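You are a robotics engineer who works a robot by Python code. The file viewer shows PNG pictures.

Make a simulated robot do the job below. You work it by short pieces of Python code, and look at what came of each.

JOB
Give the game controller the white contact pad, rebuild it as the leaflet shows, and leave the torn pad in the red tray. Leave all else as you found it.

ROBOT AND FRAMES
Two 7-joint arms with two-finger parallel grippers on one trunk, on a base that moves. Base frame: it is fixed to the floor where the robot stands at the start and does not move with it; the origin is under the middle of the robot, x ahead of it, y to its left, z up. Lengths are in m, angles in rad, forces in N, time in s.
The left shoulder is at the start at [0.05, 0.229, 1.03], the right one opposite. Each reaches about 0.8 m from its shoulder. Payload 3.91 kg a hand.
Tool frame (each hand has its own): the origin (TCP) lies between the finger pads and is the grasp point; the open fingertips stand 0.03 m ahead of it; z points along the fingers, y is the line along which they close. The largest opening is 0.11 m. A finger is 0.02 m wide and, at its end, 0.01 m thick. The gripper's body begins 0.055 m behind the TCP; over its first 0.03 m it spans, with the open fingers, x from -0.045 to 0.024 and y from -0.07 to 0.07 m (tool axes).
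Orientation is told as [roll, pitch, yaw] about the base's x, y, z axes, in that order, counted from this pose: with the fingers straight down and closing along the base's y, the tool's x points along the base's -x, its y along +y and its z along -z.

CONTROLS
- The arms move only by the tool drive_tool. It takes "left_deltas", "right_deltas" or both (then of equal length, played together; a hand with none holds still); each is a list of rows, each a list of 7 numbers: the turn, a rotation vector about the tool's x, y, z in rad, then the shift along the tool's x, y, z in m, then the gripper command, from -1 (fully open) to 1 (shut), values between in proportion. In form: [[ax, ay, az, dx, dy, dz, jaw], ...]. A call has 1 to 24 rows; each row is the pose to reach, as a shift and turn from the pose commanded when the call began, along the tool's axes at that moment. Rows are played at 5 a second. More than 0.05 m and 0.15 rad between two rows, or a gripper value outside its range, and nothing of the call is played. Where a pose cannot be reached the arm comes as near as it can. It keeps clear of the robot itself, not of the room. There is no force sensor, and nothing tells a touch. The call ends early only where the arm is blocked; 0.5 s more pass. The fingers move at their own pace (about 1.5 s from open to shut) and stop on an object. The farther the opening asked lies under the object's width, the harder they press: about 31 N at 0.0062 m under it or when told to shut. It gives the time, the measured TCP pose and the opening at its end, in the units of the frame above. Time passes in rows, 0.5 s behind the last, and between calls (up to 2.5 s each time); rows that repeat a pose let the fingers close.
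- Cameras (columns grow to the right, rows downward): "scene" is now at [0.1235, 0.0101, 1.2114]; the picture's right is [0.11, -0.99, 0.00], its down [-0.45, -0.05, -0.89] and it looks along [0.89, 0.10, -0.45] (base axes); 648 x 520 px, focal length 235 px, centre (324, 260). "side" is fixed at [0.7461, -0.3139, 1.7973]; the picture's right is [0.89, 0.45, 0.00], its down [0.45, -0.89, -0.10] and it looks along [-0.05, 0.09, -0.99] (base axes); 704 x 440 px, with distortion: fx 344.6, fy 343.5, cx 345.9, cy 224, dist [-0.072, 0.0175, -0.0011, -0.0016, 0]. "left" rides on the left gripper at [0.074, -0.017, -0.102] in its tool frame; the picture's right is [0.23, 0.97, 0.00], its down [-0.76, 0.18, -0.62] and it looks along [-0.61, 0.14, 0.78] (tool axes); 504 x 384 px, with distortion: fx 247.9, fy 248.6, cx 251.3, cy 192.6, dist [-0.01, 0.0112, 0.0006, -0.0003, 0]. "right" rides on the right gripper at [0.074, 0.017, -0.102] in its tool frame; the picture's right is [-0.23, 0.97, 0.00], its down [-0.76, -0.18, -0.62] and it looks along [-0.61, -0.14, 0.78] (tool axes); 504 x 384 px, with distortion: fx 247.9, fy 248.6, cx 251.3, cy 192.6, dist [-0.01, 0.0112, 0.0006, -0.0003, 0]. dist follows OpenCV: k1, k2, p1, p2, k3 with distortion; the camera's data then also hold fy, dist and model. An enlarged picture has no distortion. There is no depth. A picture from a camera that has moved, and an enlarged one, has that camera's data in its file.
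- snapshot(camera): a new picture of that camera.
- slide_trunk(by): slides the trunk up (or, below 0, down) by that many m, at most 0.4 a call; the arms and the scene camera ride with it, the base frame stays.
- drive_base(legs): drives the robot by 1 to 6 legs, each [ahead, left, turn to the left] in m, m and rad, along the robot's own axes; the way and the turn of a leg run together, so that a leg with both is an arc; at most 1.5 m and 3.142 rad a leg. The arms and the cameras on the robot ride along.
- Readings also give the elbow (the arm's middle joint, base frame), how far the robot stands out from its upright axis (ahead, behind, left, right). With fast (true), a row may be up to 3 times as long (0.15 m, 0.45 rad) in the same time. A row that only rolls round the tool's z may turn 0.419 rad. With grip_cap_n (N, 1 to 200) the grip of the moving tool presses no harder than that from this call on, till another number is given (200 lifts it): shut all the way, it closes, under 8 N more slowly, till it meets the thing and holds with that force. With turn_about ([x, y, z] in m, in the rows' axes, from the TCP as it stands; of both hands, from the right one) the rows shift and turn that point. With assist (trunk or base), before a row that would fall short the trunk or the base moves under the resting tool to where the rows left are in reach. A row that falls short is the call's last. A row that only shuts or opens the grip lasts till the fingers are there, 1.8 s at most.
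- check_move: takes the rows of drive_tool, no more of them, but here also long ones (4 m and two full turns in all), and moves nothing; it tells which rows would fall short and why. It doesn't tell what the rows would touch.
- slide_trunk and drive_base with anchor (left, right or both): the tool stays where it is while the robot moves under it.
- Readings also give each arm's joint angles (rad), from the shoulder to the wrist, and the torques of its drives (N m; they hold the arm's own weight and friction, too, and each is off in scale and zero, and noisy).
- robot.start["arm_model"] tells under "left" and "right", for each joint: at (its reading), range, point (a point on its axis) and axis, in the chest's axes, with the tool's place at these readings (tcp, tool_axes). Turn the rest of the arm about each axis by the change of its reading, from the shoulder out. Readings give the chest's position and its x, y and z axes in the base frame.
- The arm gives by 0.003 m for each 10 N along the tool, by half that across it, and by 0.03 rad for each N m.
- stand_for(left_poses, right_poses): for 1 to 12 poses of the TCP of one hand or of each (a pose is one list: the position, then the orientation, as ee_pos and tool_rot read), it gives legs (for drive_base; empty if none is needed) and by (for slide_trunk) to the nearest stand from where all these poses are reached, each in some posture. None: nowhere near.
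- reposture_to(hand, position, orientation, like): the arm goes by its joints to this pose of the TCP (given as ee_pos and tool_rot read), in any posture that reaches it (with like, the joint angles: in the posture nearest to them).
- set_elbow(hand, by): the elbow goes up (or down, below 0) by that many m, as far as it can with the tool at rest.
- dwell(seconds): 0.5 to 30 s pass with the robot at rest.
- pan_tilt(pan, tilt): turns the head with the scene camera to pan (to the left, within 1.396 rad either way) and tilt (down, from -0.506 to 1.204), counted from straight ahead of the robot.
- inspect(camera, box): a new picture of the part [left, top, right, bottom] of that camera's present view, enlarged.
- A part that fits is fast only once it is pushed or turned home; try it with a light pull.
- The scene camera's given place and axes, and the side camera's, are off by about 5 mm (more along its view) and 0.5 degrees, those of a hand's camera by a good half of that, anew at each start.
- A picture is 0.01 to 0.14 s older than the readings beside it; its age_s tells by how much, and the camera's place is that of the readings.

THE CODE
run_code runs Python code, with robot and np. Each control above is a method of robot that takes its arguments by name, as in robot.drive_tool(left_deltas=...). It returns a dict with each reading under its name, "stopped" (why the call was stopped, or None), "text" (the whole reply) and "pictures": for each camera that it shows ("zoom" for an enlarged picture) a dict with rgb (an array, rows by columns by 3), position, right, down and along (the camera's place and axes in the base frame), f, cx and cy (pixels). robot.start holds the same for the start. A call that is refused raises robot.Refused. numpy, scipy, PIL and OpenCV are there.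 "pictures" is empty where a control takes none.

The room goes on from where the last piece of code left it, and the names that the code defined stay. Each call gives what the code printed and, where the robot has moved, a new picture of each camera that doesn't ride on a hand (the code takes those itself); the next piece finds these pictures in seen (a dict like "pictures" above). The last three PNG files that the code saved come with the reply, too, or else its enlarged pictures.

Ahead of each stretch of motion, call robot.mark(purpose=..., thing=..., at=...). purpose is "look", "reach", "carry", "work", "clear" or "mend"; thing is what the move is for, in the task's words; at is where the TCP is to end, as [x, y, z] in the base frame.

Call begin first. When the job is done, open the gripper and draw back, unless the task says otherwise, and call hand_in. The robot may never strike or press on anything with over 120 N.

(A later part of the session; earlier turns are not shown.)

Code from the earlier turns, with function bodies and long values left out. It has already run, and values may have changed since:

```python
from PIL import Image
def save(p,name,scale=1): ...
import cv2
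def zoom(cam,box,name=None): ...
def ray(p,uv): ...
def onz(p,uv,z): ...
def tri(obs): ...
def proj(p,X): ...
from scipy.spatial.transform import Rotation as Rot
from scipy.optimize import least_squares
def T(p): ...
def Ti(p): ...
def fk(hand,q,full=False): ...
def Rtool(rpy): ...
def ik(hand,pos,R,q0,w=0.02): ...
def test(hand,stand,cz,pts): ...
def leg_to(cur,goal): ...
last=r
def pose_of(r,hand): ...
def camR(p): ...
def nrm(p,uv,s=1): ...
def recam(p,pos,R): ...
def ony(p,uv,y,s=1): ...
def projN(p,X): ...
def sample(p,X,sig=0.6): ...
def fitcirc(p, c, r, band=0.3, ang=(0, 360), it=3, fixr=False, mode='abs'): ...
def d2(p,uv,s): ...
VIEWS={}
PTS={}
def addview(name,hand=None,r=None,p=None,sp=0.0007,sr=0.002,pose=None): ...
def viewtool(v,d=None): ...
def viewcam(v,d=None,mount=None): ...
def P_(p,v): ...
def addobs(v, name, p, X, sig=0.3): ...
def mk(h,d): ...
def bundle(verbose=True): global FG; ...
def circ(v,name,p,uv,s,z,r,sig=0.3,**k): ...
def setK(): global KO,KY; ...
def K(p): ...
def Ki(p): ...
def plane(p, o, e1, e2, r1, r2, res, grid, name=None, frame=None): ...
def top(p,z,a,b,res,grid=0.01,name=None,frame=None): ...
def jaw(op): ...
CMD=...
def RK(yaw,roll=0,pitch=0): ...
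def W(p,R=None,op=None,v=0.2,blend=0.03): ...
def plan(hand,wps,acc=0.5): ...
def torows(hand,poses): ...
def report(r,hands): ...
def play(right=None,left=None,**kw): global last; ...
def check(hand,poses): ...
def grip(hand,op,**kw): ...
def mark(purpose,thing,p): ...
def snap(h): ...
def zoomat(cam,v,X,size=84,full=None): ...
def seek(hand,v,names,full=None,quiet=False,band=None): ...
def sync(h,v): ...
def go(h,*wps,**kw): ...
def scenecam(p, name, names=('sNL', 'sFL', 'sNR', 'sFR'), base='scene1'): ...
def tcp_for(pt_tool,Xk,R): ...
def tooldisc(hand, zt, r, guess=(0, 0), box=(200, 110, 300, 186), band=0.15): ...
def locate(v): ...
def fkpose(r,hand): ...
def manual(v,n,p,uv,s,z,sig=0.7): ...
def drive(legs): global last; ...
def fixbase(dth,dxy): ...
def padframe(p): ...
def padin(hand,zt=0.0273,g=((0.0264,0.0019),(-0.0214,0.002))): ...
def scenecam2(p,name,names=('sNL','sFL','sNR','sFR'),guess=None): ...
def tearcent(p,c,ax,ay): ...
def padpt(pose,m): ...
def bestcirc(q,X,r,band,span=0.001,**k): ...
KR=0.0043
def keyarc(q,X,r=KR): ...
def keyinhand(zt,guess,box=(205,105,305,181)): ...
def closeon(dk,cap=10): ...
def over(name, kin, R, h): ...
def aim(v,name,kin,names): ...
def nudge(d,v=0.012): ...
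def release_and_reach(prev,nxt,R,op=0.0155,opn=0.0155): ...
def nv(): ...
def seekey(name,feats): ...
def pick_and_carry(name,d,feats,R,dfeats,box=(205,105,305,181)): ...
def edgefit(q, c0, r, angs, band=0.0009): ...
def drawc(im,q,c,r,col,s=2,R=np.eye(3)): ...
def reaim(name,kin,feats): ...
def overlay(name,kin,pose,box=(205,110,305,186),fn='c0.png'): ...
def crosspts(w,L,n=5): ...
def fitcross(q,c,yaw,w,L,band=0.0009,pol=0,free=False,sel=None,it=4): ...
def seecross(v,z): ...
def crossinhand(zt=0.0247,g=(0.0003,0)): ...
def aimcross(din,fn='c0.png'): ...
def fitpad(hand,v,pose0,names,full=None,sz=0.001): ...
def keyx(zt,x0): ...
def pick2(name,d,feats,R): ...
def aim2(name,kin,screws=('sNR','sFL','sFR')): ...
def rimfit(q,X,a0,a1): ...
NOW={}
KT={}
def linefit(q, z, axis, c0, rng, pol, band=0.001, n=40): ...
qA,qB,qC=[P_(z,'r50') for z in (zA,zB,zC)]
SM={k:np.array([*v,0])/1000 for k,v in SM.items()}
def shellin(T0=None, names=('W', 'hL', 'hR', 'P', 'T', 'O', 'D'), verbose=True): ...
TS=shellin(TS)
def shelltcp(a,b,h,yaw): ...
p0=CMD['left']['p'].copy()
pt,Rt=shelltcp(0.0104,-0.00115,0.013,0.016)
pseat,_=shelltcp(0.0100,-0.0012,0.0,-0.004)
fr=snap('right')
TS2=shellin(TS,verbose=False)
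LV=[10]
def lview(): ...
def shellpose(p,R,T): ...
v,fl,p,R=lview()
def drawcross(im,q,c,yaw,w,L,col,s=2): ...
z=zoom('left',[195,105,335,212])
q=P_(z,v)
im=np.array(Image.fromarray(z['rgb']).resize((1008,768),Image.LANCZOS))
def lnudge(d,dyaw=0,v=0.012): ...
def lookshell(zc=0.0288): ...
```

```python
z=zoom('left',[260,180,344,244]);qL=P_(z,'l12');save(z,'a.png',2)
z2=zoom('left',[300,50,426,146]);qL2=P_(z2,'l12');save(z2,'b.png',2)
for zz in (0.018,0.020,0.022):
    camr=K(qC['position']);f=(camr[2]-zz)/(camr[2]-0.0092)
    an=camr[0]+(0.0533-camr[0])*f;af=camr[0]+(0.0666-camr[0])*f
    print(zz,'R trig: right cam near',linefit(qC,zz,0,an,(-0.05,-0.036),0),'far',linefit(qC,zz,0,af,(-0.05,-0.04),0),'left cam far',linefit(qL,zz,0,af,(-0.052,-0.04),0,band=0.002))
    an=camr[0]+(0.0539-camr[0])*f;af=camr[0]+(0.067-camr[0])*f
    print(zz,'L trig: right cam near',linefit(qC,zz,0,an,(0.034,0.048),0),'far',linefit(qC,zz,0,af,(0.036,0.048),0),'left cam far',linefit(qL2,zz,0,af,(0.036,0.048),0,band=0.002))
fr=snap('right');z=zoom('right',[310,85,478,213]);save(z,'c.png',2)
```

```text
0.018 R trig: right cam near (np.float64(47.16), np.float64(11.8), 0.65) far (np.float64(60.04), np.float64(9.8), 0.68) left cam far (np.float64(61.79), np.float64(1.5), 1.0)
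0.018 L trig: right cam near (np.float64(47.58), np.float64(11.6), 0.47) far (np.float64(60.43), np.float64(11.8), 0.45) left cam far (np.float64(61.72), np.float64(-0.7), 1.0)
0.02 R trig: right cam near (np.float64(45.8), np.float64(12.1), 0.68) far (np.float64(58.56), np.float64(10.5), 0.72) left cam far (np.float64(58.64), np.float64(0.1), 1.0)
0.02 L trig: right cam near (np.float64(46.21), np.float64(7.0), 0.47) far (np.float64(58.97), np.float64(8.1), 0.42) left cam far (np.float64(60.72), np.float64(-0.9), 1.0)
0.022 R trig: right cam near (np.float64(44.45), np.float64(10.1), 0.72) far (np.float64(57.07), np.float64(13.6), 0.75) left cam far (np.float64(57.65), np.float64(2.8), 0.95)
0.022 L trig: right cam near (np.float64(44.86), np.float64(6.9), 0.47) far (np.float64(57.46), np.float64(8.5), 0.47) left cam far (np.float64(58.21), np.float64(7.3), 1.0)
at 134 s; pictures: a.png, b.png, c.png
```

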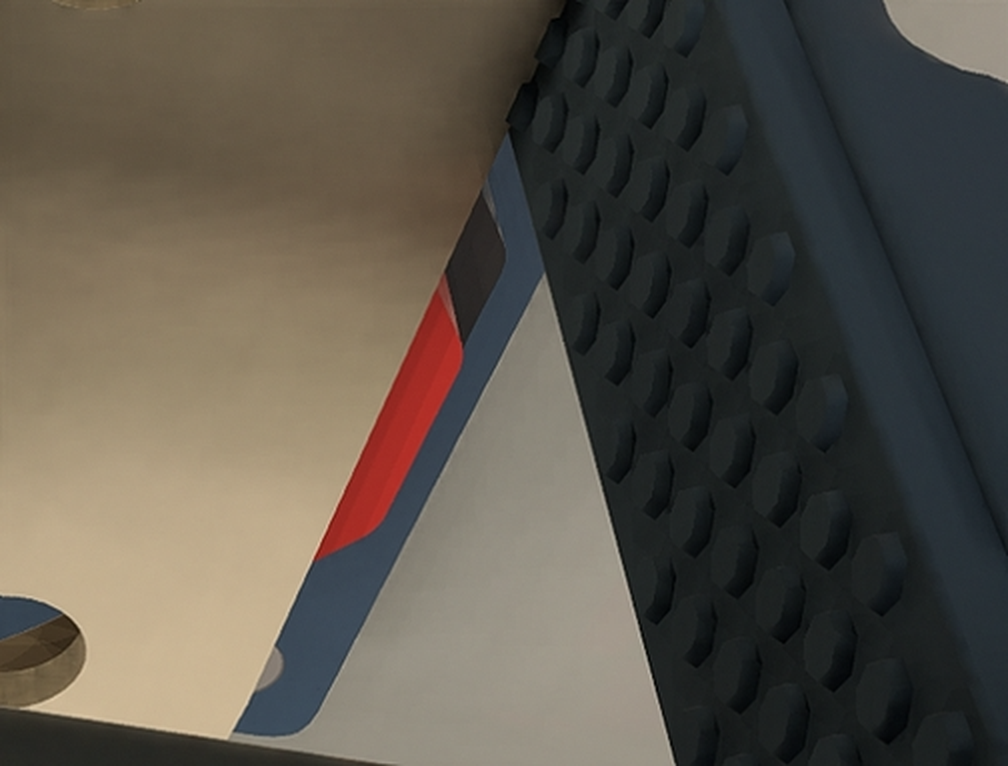

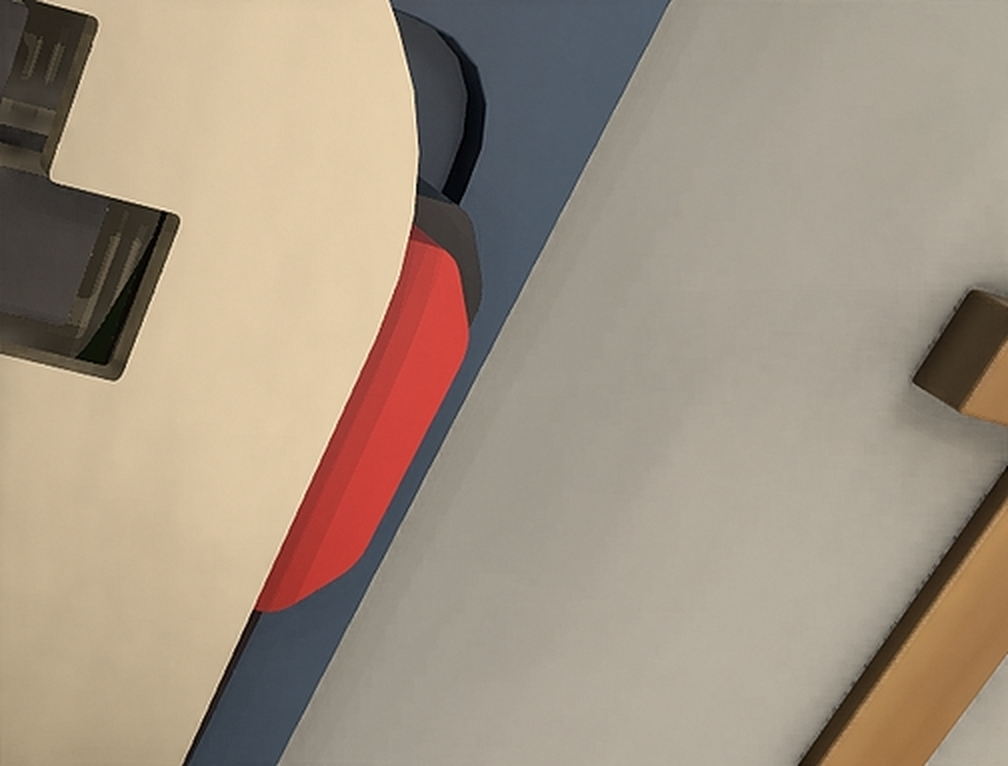

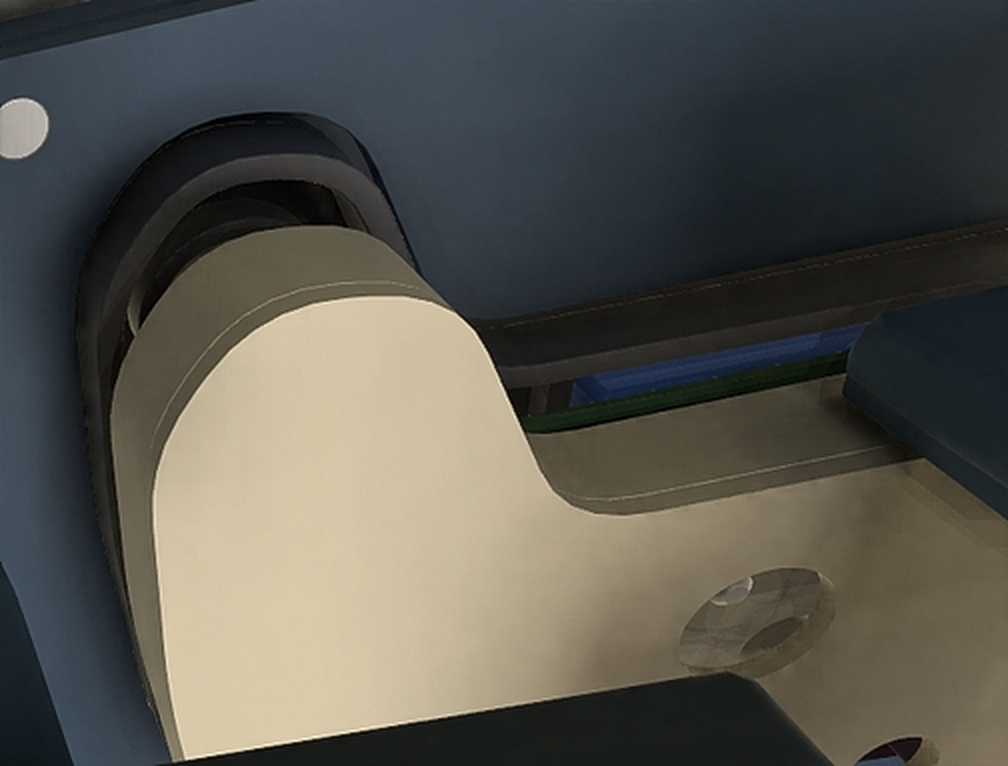

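```python
mark('mend','top shell',CMD['left']['p']+[0,0,0.005])
lnudge([-0.0006,0.0,0.0048],dyaw=-0.007,v=0.015)
so,srv=lookshell()
print('wall at right bumper',(so[0]+0.03478+0.055*srv[2]-0.0169*srv[1])*1000)
```

```text
left t 134.4 K [11.8  0.5 54.1] meas-cmd [ 2.4  1.7 -0.4] [-4. -1.  3.] open 0.0692 q [1.452, -0.168, -1.51, 1.312, 1.436, -1.616, -0.084] tq [13.35, -0.83, 5.63, 1.14, 0.21, -0.2, 0.02] stopped None
sFL out
l13 tool K [11.8   0.48 54.11] vs cmd [ 2.36  1.73 -0.39] rot [-4.3 -1.3  2.5] maxres None
shell mid K [11.64 -0.6  37.46] h 11.36 rot mrad [-9.6  0.  11.5]
plate far edge (np.float64(70.91), np.float64(1.4), 1.0)
cross key [17.53 50.04 28.8 ] 0.0334 0.696969696969697 hole [19.05 51.16 36.96] key-hole [-1.52 -1.11 -8.16]
wall at right bumper 47.05338466707875
at 134 s; pictures: scene, side, a.png, b.png
```

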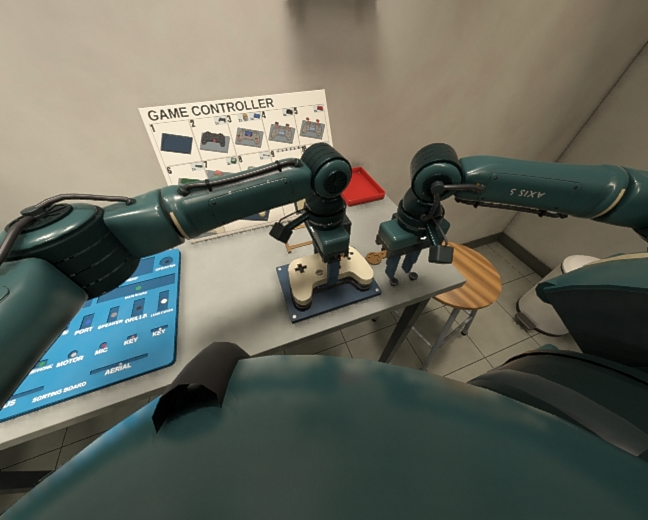

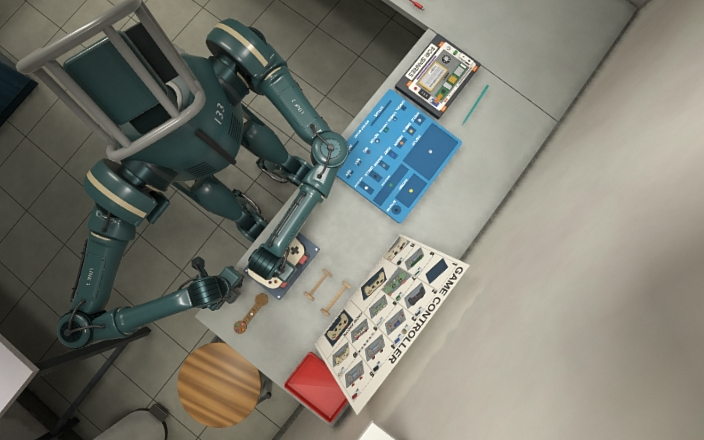

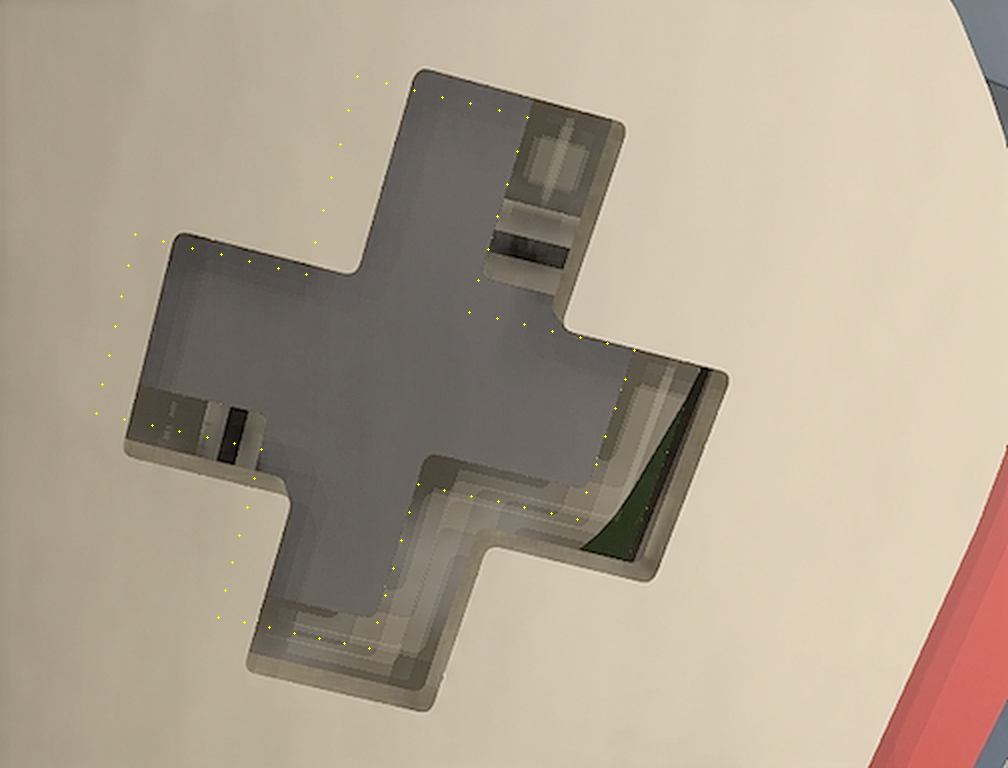

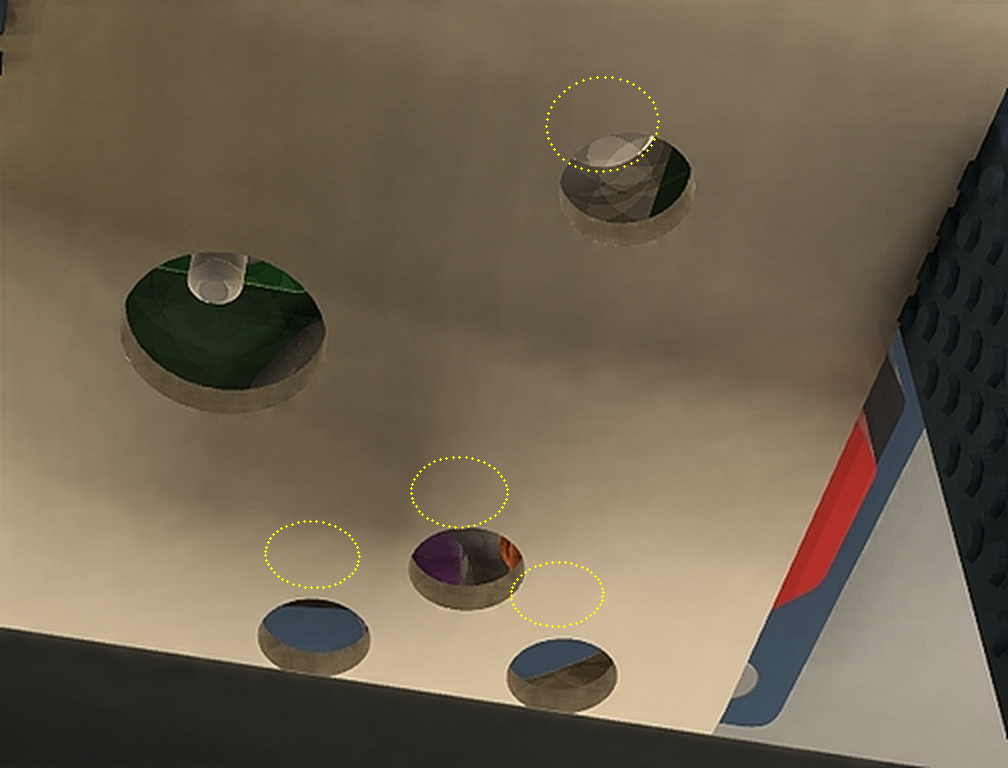

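```python
fl13=snap('left');save(fl13,'a.png',2)
q11=P_(fl,'l11')
top(q11,0.0,(0.05,0.16),(-0.12,0.10),0.0002,grid=0.01,name='b.png')
z=zoom('left',[390,70,490,146]);save(z,'c.png',2)
```

```text
at 134 s; pictures: a.png, b.png, c.png
```

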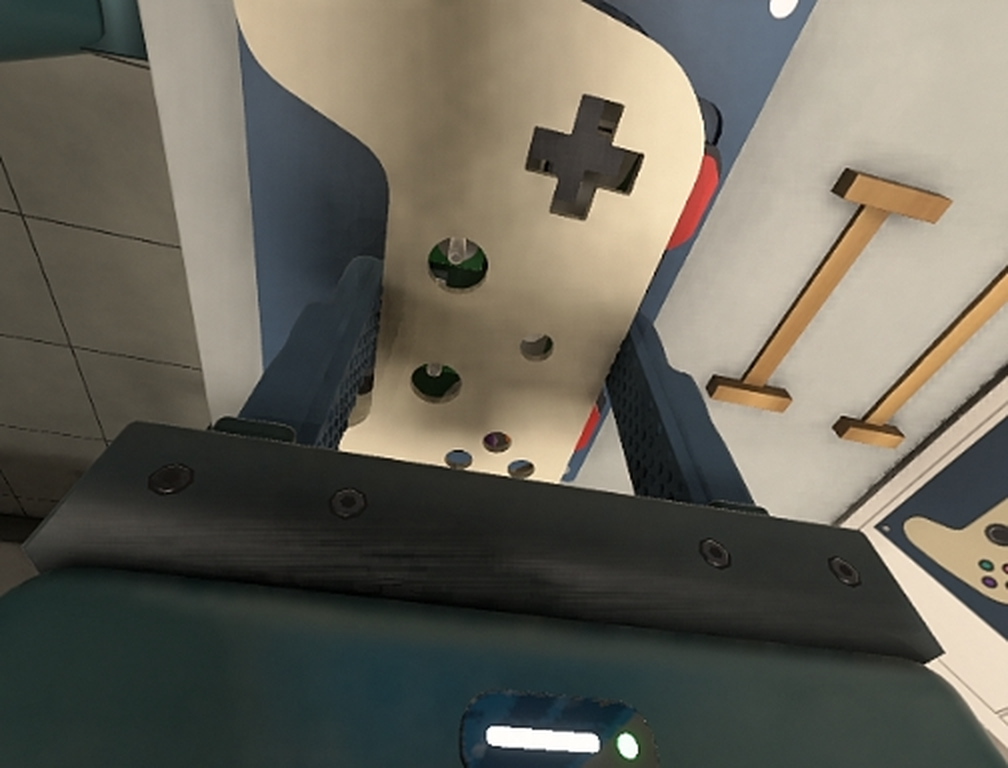

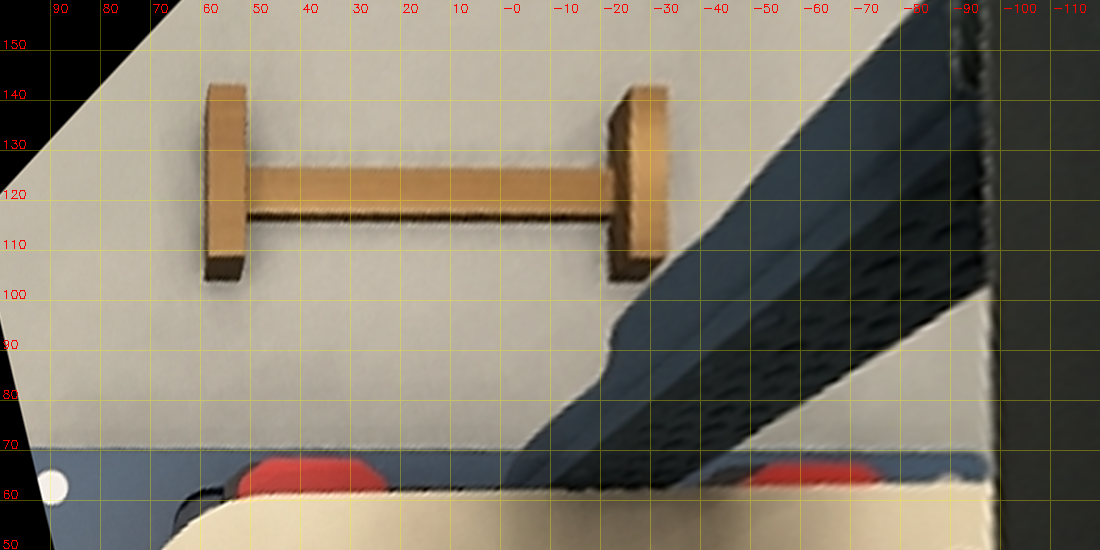

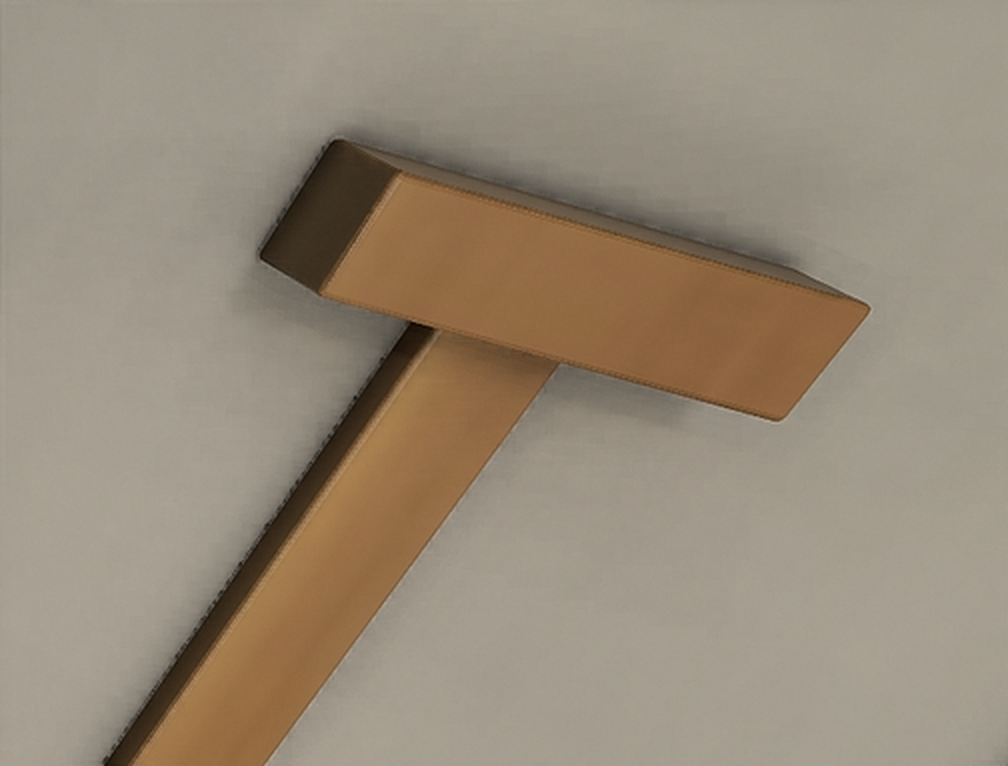

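```python
def edgerays(q,z,axis,c0,rng,pol,band,n=24,sl=0):
    s=np.linspace(*rng,n);t=np.linspace(-band,band,121);m=np.mean(rng)
    X=np.zeros((n,121,3));X[...,axis]=c0+sl*(s[:,None]-m)+t[None];X[...,1-axis]=s[:,None];X[...,2]=z
    S=sample(q,Ki(X));G=np.gradient(S,axis=1);g=np.linalg.norm(G,axis=-1) if pol==0 else pol*G.sum(-1)
    E=Ki(X[np.arange(n),g.argmax(1)]);return (E-q['position'])@camR(q)
def zoomfor(hand,v,full,XK):
    uv=projN(P_(full,v),Ki(np.array(XK)));c=(uv.min(0)+uv.max(0))/2;w=max(84,(np.ptp(uv[:,0])+20),(np.ptp(uv[:,1])+20)*504/384);w=int(w);h=int(round(w*384/504))
    l=int(np.clip(c[0]-w/2,0,504-w));t=int(np.clip(c[1]-h/2,0,384-h));return zoom(hand,[l,t,l+w,t+h])
LINES=dict(far=dict(z=0,axis=0,c=0.07072,sl=0,rng=(0.055,0.08),pol=1),near=dict(z=0,axis=0,c=-0.0711,sl=0,rng=(0.02,0.05),pol=-1),
 far2=dict(z=0,axis=0,c=0.07072,sl=0,rng=(-0.088,-0.06),pol=1),
 restL=dict(z=-0.0023,axis=1,c=0.0506,sl=0,rng=(0.131,0.142),pol=-1),restR=dict(z=-0.0023,axis=1,c=-0.0350,sl=0,rng=(0.115,0.140),pol=-1),
 right=dict(z=0,axis=1,c=-0.0978,sl=0,rng=(0.0645,0.0675),pol=-1))
def getlines(v,full,names,band=0.002):
    out={}
    for n in names:
        L=LINES[n];XK=np.zeros((2,3));XK[:,L['axis']]=L['c'];XK[:,1-L['axis']]=L['rng'];XK[:,2]=L['z']
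        q=P_(zoomfor('left',v,full,XK),v);out[n]=edgerays(q,L['z'],L['axis'],L['c'],L['rng'],L['pol'],band,sl=L['sl'])
    return out
def onplane(v,rays,z,d=None):
    pos,R=viewcam(v,d);D=rays@R.T;return K(pos+D*((KO[2]+z-pos[2])/D[:,2:]))
def lres(v,n,rays,d=None):
    L=LINES[n];E=onplane(v,rays,L['z'],d);return E[:,L['axis']]-L['c']-L['sl']*(E[:,1-L['axis']]-np.mean(L['rng']))
def solve(v,lines,pts=()):
    def f(d):
        o=[d[:3]/0.001,d[3:]/0.002]
        for n,r in lines.items(): o.append(lres(v,n,r,d)/0.00025)
        for X,r in pts: o.append((onplane(v,r[None],X[2],d)[0]-X)[:2]/0.00008)
        return np.concatenate(o)
    s=least_squares(f,VIEWS[v]['d'],x_scale=1e-3,loss='soft_l1',f_scale=1.5);VIEWS[v]['d']=s.x
    print(v,'d',np.round(s.x*1000,2),{n:(round(float(np.median(lres(v,n,r)))*1000,2),round(float(np.std(lres(v,n,r)))*1000,2)) for n,r in lines.items()})
    return viewtool(v)
def crosskey(v,T,zc=0.0288,name='a.png'):
    p,R=viewtool(v);z=zoom('left',[250,40,350,116]);q=P_(z,v)
    hole=p+R@(T[0]+T[1]@SM['D']);Rs=R@T[1];hy=np.arctan2(Rs[1,0],Rs[0,0])
    def inhole(P,N):
        X=np.c_[P,np.full(len(P),KO[2]+zc)];ok=np.ones(len(P),bool);cam=q['position']
        for hz in (hole[2],hole[2]-0.0025):
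            if hz<KO[2]+zc: continue
            Y=cam+(X-cam)*((hz-cam[2])/(X[:,2:]-cam[2]));d=np.abs((Y-hole)[:,:2]@np.array([[np.cos(hy),-np.sin(hy)],[np.sin(hy),np.cos(hy)]]))
            ok&=(d.min(1)<0.0047-0.0004)&(d.max(1)<0.0129-0.0004)
        return ok
    res=[]
    for db in (0,0.0008,0.0016,-0.0008):
        try: o=fitcross(q,Ki([0.0174,0.0504+db,zc]),KY+0.0218,0.004,0.0123,band=0.0006,sel=inhole,pol=-1);res.append(o)
        except Exception as e: pass
    o=max(res,key=lambda o:o[4])
    print('cross key',np.round(K(o[0])*1000,2),round(o[1]-KY,4),round(o[4],2),'hole',np.round(K(hole)*1000,2),'key-hole',np.round((K(o[0])-K(hole))*1000,2))
    im=np.array(Image.fromarray(z['rgb']).resize((1008,768),Image.LANCZOS));im=(255*(im/255.)**0.6).astype(np.uint8)
    drawcross(im,q,o[0],o[1],0.004,0.0123,(255,255,0));Image.fromarray(im).save(name);return o,(o[0]-q['position'])@camR(q)
o,rc=crosskey('l13',TS2)
q=P_(zoom('left',[350,0,434,64]),'l13');c=bestcirc(q,PTS['sFL']+Ki([0,0.001,0])-KO,0.0033,0.3,ang=(200+np.degrees(KY),340+np.degrees(KY)),fixr=True);print('sFL',np.round(K(c[0])*1000,2),c[1:])
rs=(c[0]-q['position'])@camR(q)
ln=getlines('l13',fl13,LINES,band=0.003)
p,R=solve('l13',{k:ln[k] for k in ('far','near','far2')},[(K(PTS['sFL']),rs)])
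print({n:(np.round(np.median(lres('l13',n,r))*1000,2),np.round(np.std(lres('l13',n,r))*1000,2)) for n,r in ln.items()})
so,srv=shellpose(p,R,TS2);o,rc=crosskey('l13',TS2)
```

```text
cross key [17.43 51.68 28.8 ] 0.0248 0.8 hole [19.05 51.16 36.96] key-hole [-1.62  0.53 -8.16]
sFL [63.06 90.94  0.05] (0.0033, 1.2217054877863018e-05, 1.0)
l13 d [-0.49 -1.1   0.19 -0.21  0.26  0.33] {'far': (0.02, 0.02), 'near': (-0.0, 0.04), 'far2': (-0.01, 0.03)}
{'far': (np.float64(0.02), np.float64(0.02)), 'near': (np.float64(-0.0), np.float64(0.04)), 'far2': (np.float64(-0.01), np.float64(0.03)), 'restL': (np.float64(-0.16), np.float64(0.02)), 'restR': (np.float64(-0.41), np.float64(0.04)), 'right': (np.float64(-0.34), np.float64(0.05))}
shell mid K [11.36 -1.77 37.65] h 11.55 rot mrad [-9.9  0.2 11.8]
cross key [17.16 50.49 28.8 ] 0.0229 0.8 hole [18.75 49.99 37.14] key-hole [-1.6   0.5  -8.34]
at 134 s; pictures: a.png
```

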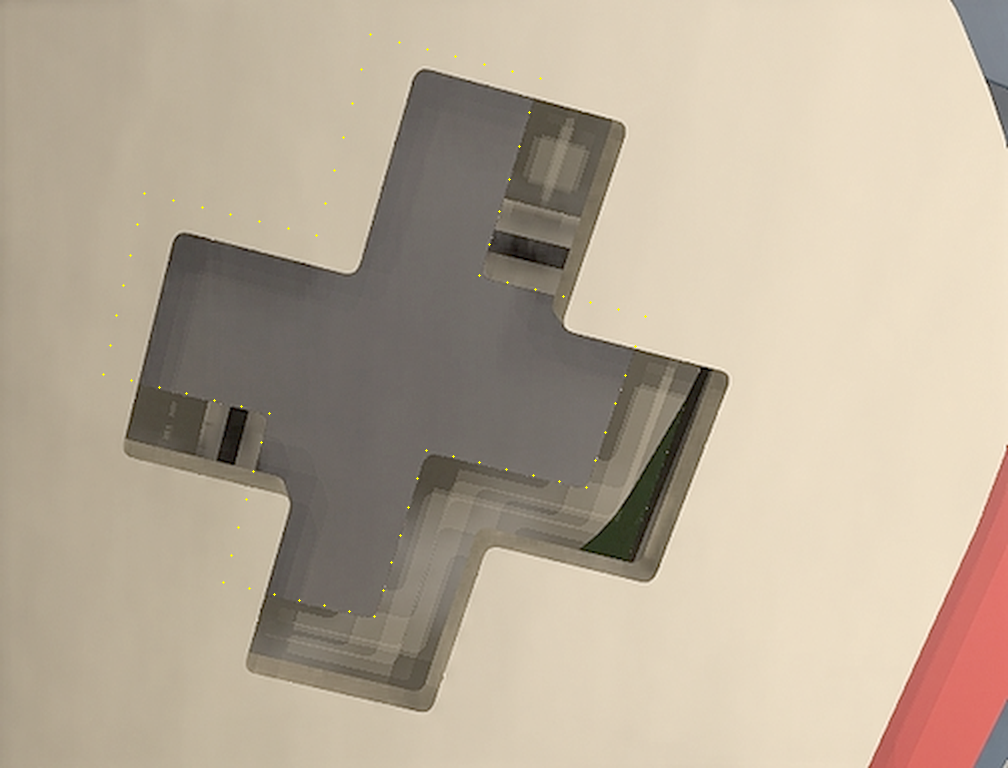

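```python
for n in ('restL','restR','right'):
    L=LINES[n];E=onplane('l13',ln[n],L['z']);s=np.polyfit(E[:,1-L['axis']]-np.mean(L['rng']),E[:,L['axis']],1);L['c']=s[1];L['sl']=s[0] if n!='right' else 0
def lmove(d,rot=(0,0,0),v=0.012):
    c=CMD['left'];dR=Rot.from_rotvec(Ki(np.array(rot,float))-KO).as_matrix();go('left',W(c['p']+Ki(d)-KO,dR@c['R'],v=v))
def look2(cross=True):
    LV[0]+=1;v=f'l{LV[0]}';addview(v,'left',last);full=snap('left')
    solve(v,getlines(v,full,LINES,band=0.0028));p,R=solve(v,getlines(v,full,LINES,band=0.0008))
    print('tool vs cmd',np.round((K(p)-K(CMD['left']['p']))*1000,2))
    so,srv=shellpose(p,R,TS2);print('wall at right bumper',round((so[0]+0.03478+0.055*srv[2]-0.0169*srv[1])*1000,2))
    if cross:crosskey(v,TS2)
    z=zoom('left',[190,150,316,246]);save(z,'b.png',2);return v,so,srv
mark('carry','top shell',pseat)
lmove([-0.0016,0.0003,0.0],rot=(0.005,0,-0.002))
v,so,srv=look2()
```

```text
left t 135.1 K [ 9.8 -1.1 54. ] meas-cmd [ 1.9 -0.2 -0.5] [1. 1. 7.] open 0.0692 q [1.454, -0.175, -1.511, 1.309, 1.438, -1.623, -0.079] tq [12.42, -1.08, 4.4, 2.4, 0.45, -0.18, 0.06] stopped None
l14 d [ 0.38  0.12  0.62 -3.27  0.18 -0.15] {'far': (-0.0, 0.02), 'near': (0.01, 0.16), 'far2': (0.0, 0.03), 'restL': (-0.01, 0.0), 'restR': (0.0, 0.05), 'right': (-0.02, 0.13)}
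l14 d [ 0.36  0.02  0.6  -2.48 -0.2   0.18] {'far': (0.0, 0.02), 'near': (0.01, 0.15), 'far2': (0.01, 0.04), 'restL': (-0.01, 0.03), 'restR': (0.0, 0.06), 'right': (0.01, 0.06)}
tool vs cmd [ 2.28 -0.1   0.1 ]
shell mid K [ 9.92 -2.   37.95] h 11.85 rot mrad [-2.   2.4 13.7]
wall at right bumper 45.41
cross key [17.12 50.47 28.8 ] 0.0192 0.9 hole [17.21 49.77 37.83] key-hole [-0.1   0.69 -9.03]
at 135 s; pictures: scene, side, a.png, b.png
```

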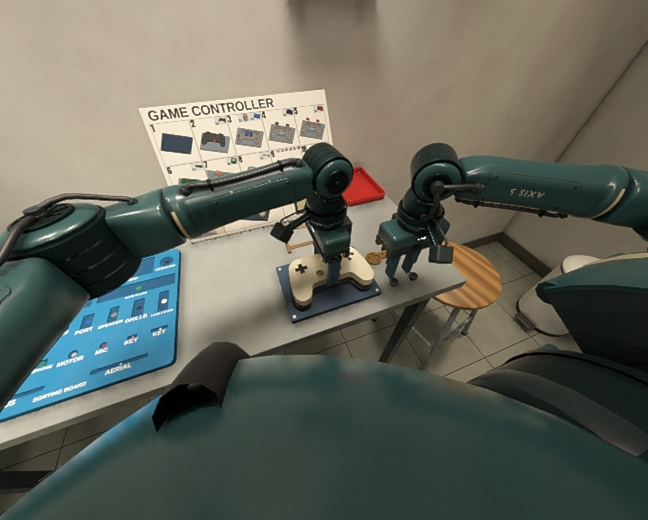

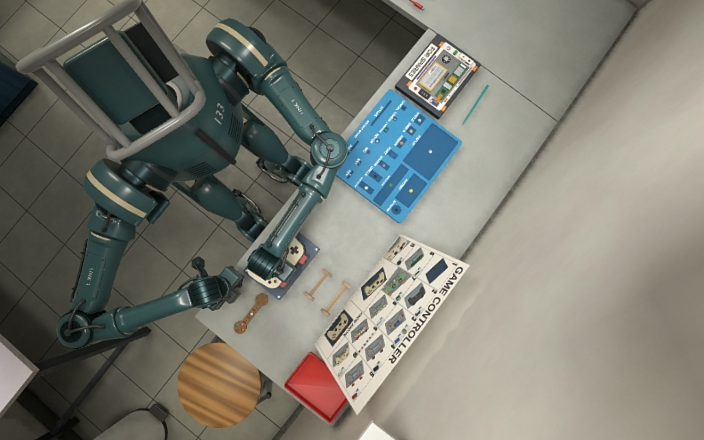

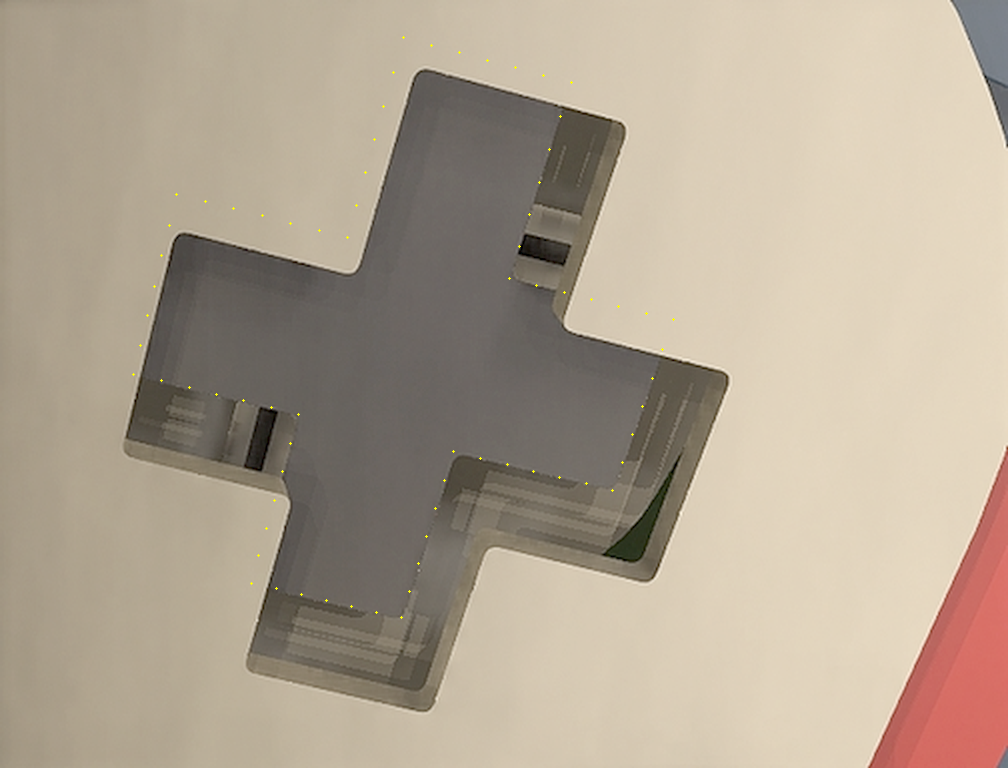

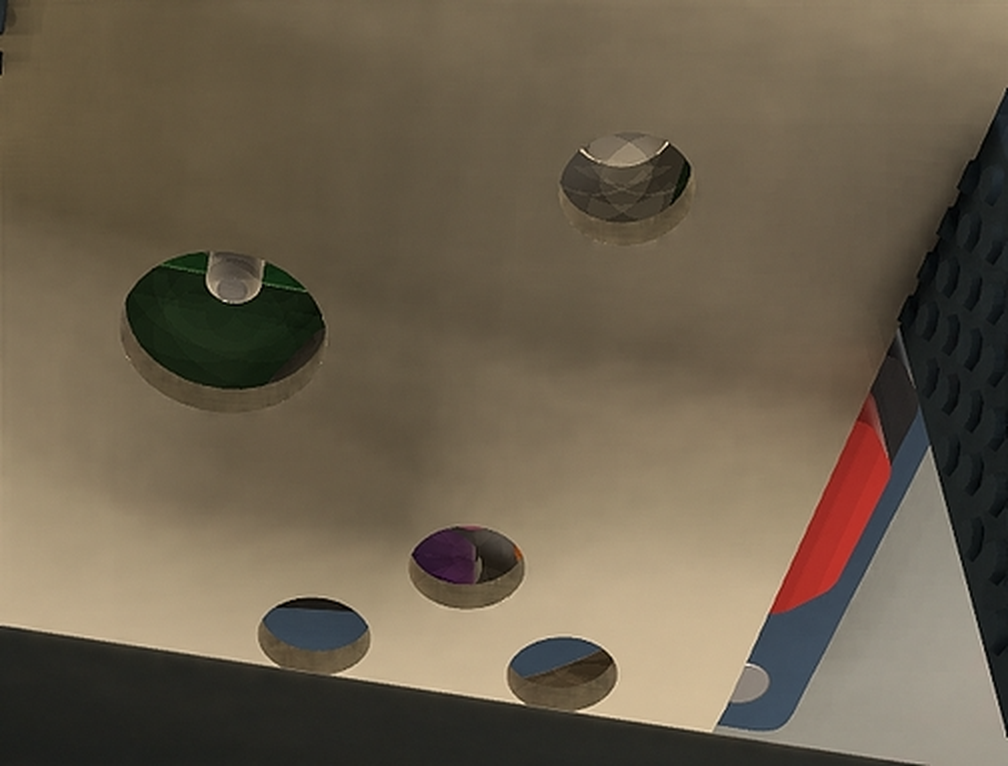

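```python
lmove([-0.0002,0.0005,-0.0045],rot=(0,0,-0.002),v=0.01)
v,so,srv=look2()
```

```text
left t 135.9 K [ 9.5  0.1 49.2] meas-cmd [ 1.9  0.5 -0.8] [2. 6. 6.] open 0.0692 q [1.445, -0.171, -1.517, 1.309, 1.436, -1.62, -0.084] tq [13.08, -1.03, 5.52, 1.84, 0.16, -0.03, 0.11] stopped None
l15 d [-0.21 -0.21  0.54  2.72 -2.76  1.5 ] {'far': (0.02, 0.02), 'near': (0.0, 0.03), 'far2': (0.0, 0.03), 'restL': (-0.0, 0.02), 'restR': (0.03, 0.05), 'right': (-0.28, 1.64)}
l15 d [-0.18 -0.08  0.56  1.67 -2.43  1.  ] {'far': (0.01, 0.02), 'near': (-0.0, 0.06), 'far2': (-0.02, 0.04), 'restL': (-0.01, 0.02), 'restR': (0.04, 0.07), 'right': (-0.05, 0.5)}
tool vs cmd [ 1.74  0.38 -0.23]
shell mid K [ 9.12 -0.94 33.11] h 7.01 rot mrad [ 2.4  6.  11.6]
wall at right bumper 44.43
cross key [17.14 50.25 28.8 ] 0.0333 0.93 hole [16.52 50.82 33.19] key-hole [ 0.62 -0.56 -4.39]
at 136 s; pictures: scene, side, a.png, b.png
```

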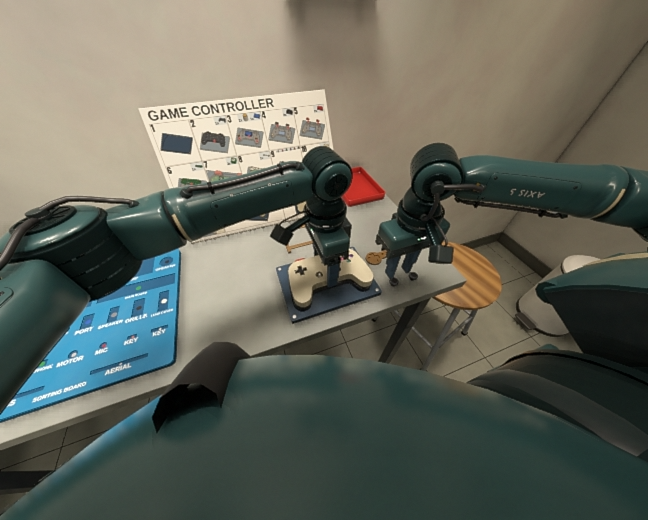

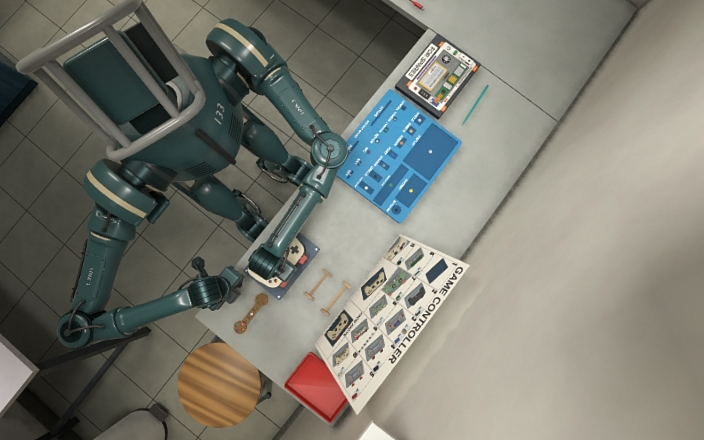

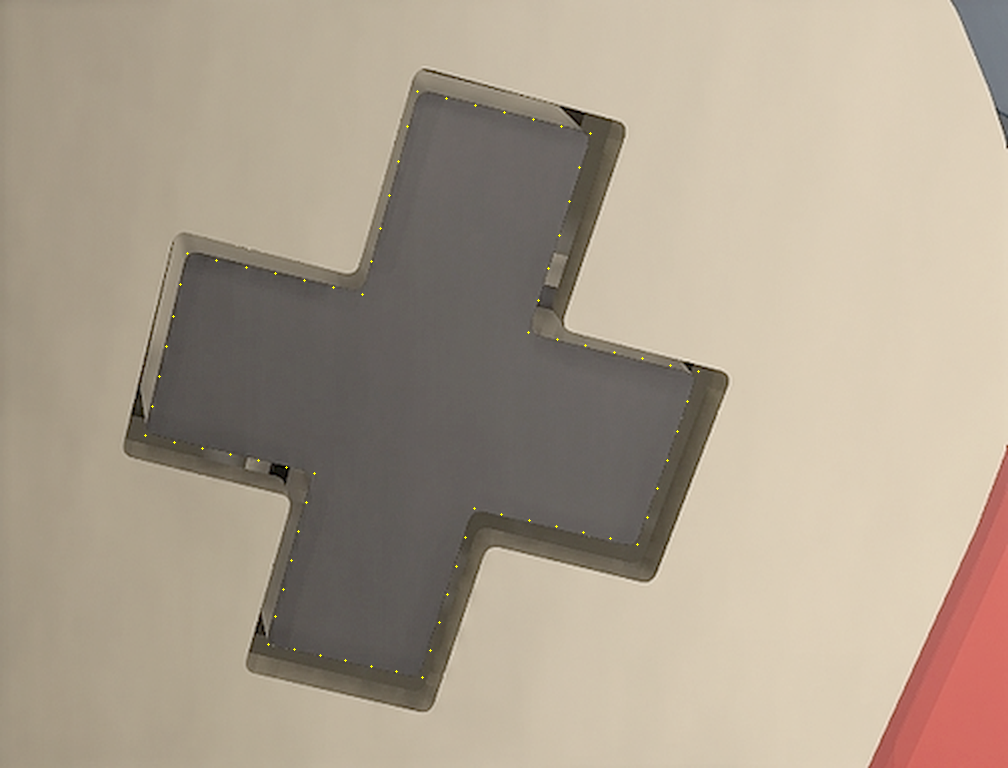

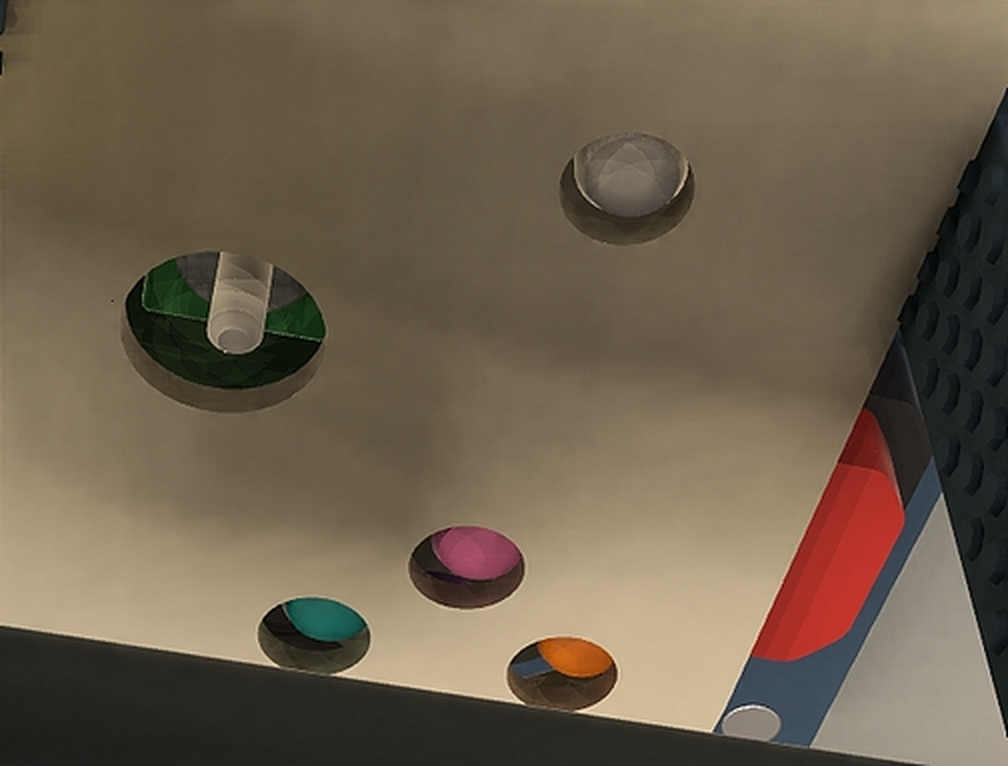

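```python
LINES.pop('right')
lmove([0.0008,-0.0005,-0.0010],rot=(0,0,0.003),v=0.01)
v,so,srv=look2()
```

```text
left t 136.4 K [10.8 -0.  49.4] meas-cmd [2.3 0.9 0.4] [-1.  4.  4.] open 0.0692 q [1.443, -0.171, -1.517, 1.307, 1.433, -1.614, -0.086] tq [12.56, -1.12, 5.0, 1.29, 0.07, -0.03, 0.05] stopped None
l16 d [-0.7  -0.27 -0.44 -0.59 -0.52 -0.69] {'far': (0.01, 0.02), 'near': (-0.0, 0.03), 'far2': (-0.0, 0.03), 'restL': (-0.02, 0.02), 'restR': (0.02, 0.04)}
l16 d [-0.71 -0.28 -0.44 -0.43 -0.7  -0.66] {'far': (0.01, 0.02), 'near': (-0.03, 0.05), 'far2': (0.01, 0.04), 'restL': (-0.02, 0.02), 'restR': (0.02, 0.08)}
tool vs cmd [ 1.69  0.52 -0.03]
shell mid K [ 9.88 -1.4  32.31] h 6.21 rot mrad [-2.9  5.3 10.9]
wall at right bumper 45.17
cross key [17.22 50.34 28.8 ] 0.0214 0.93 hole [17.32 50.35 32.12] key-hole [-0.1  -0.01 -3.32]
at 136 s; pictures: scene, side, a.png, b.png
```

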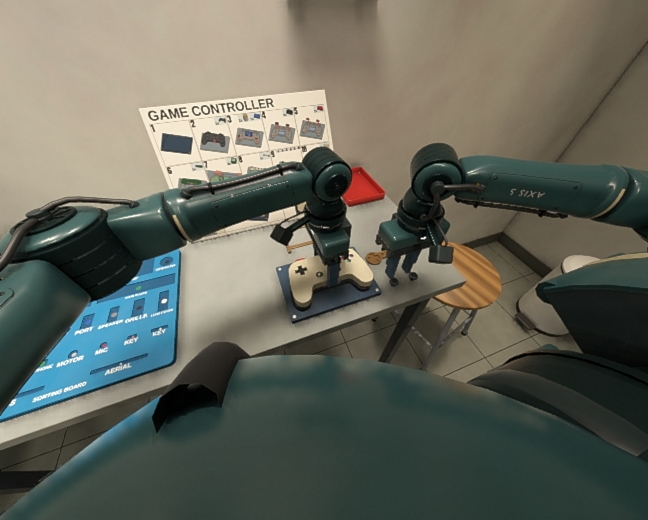

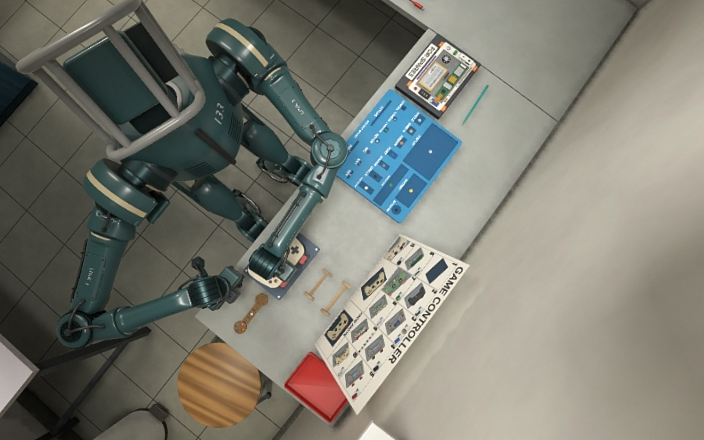

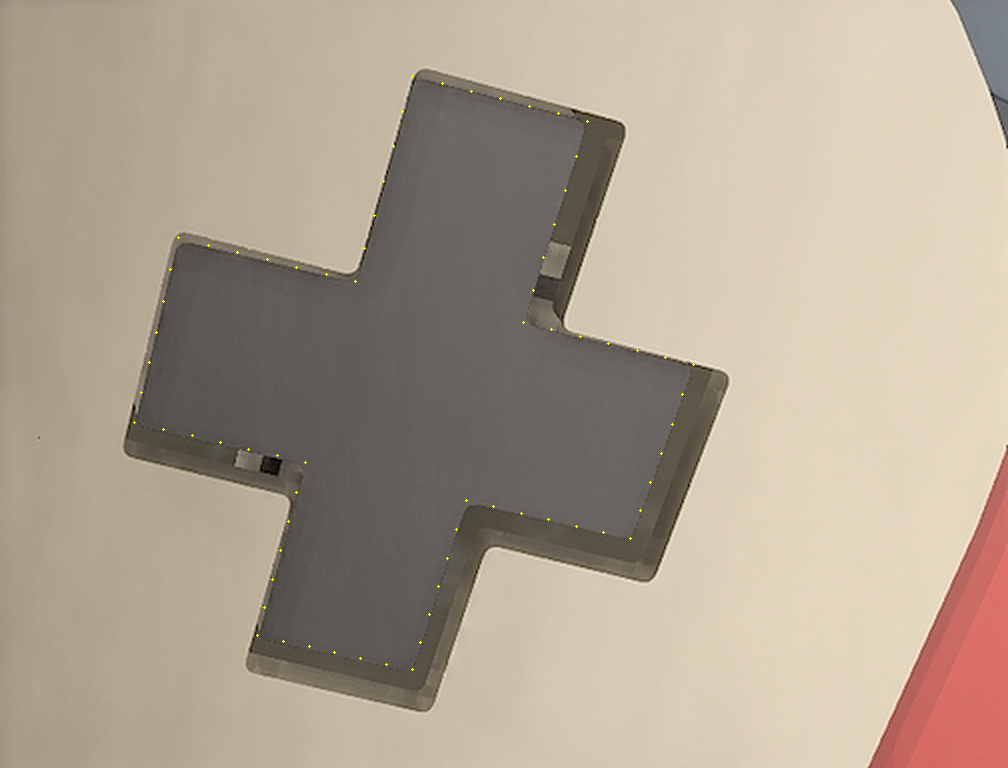

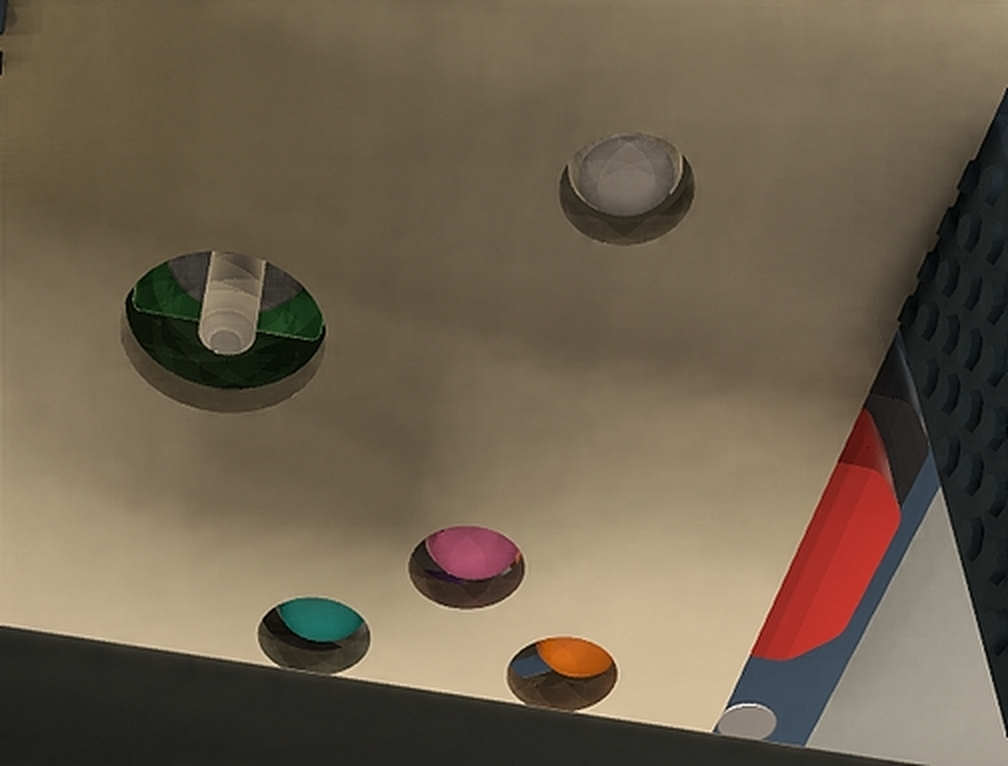

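```python
lmove([0.00015,0.0,-0.0034],rot=(0,0,0.002),v=0.006)
v,so,srv=look2()
```

```text
left t 137.3 K [10.9 -0.2 48. ] meas-cmd [2.3 0.8 2.4] [-10.  -0.   1.] open 0.0692 q [1.438, -0.164, -1.517, 1.319, 1.424, -1.606, -0.08] tq [10.56, -0.35, 3.04, 1.67, 0.28, -0.41, 0.1] stopped None
l17 d [-1.01  0.12 -0.18 -1.51 -0.65  0.86] {'far': (0.01, 0.03), 'near': (0.01, 0.03), 'far2': (0.0, 0.03), 'restL': (-0.0, 0.02), 'restR': (0.02, 0.06)}
l17 d [-1.02  0.19 -0.18 -1.84 -0.76  0.67] {'far': (0.0, 0.02), 'near': (-0.01, 0.05), 'far2': (0.01, 0.04), 'restL': (-0.02, 0.02), 'restR': (0.02, 0.07)}
tool vs cmd [1.28 0.74 2.22]
shell mid K [ 9.73 -1.33 31.18] h 5.08 rot mrad [-12.3  -1.1  11.2]
wall at right bumper 45.14
cross key [17.67 50.12 28.8 ] 0.0242 0.87 hole [17.16 50.42 30.55] key-hole [ 0.51 -0.3  -1.75]
at 137 s; pictures: scene, side, a.png, b.png
```

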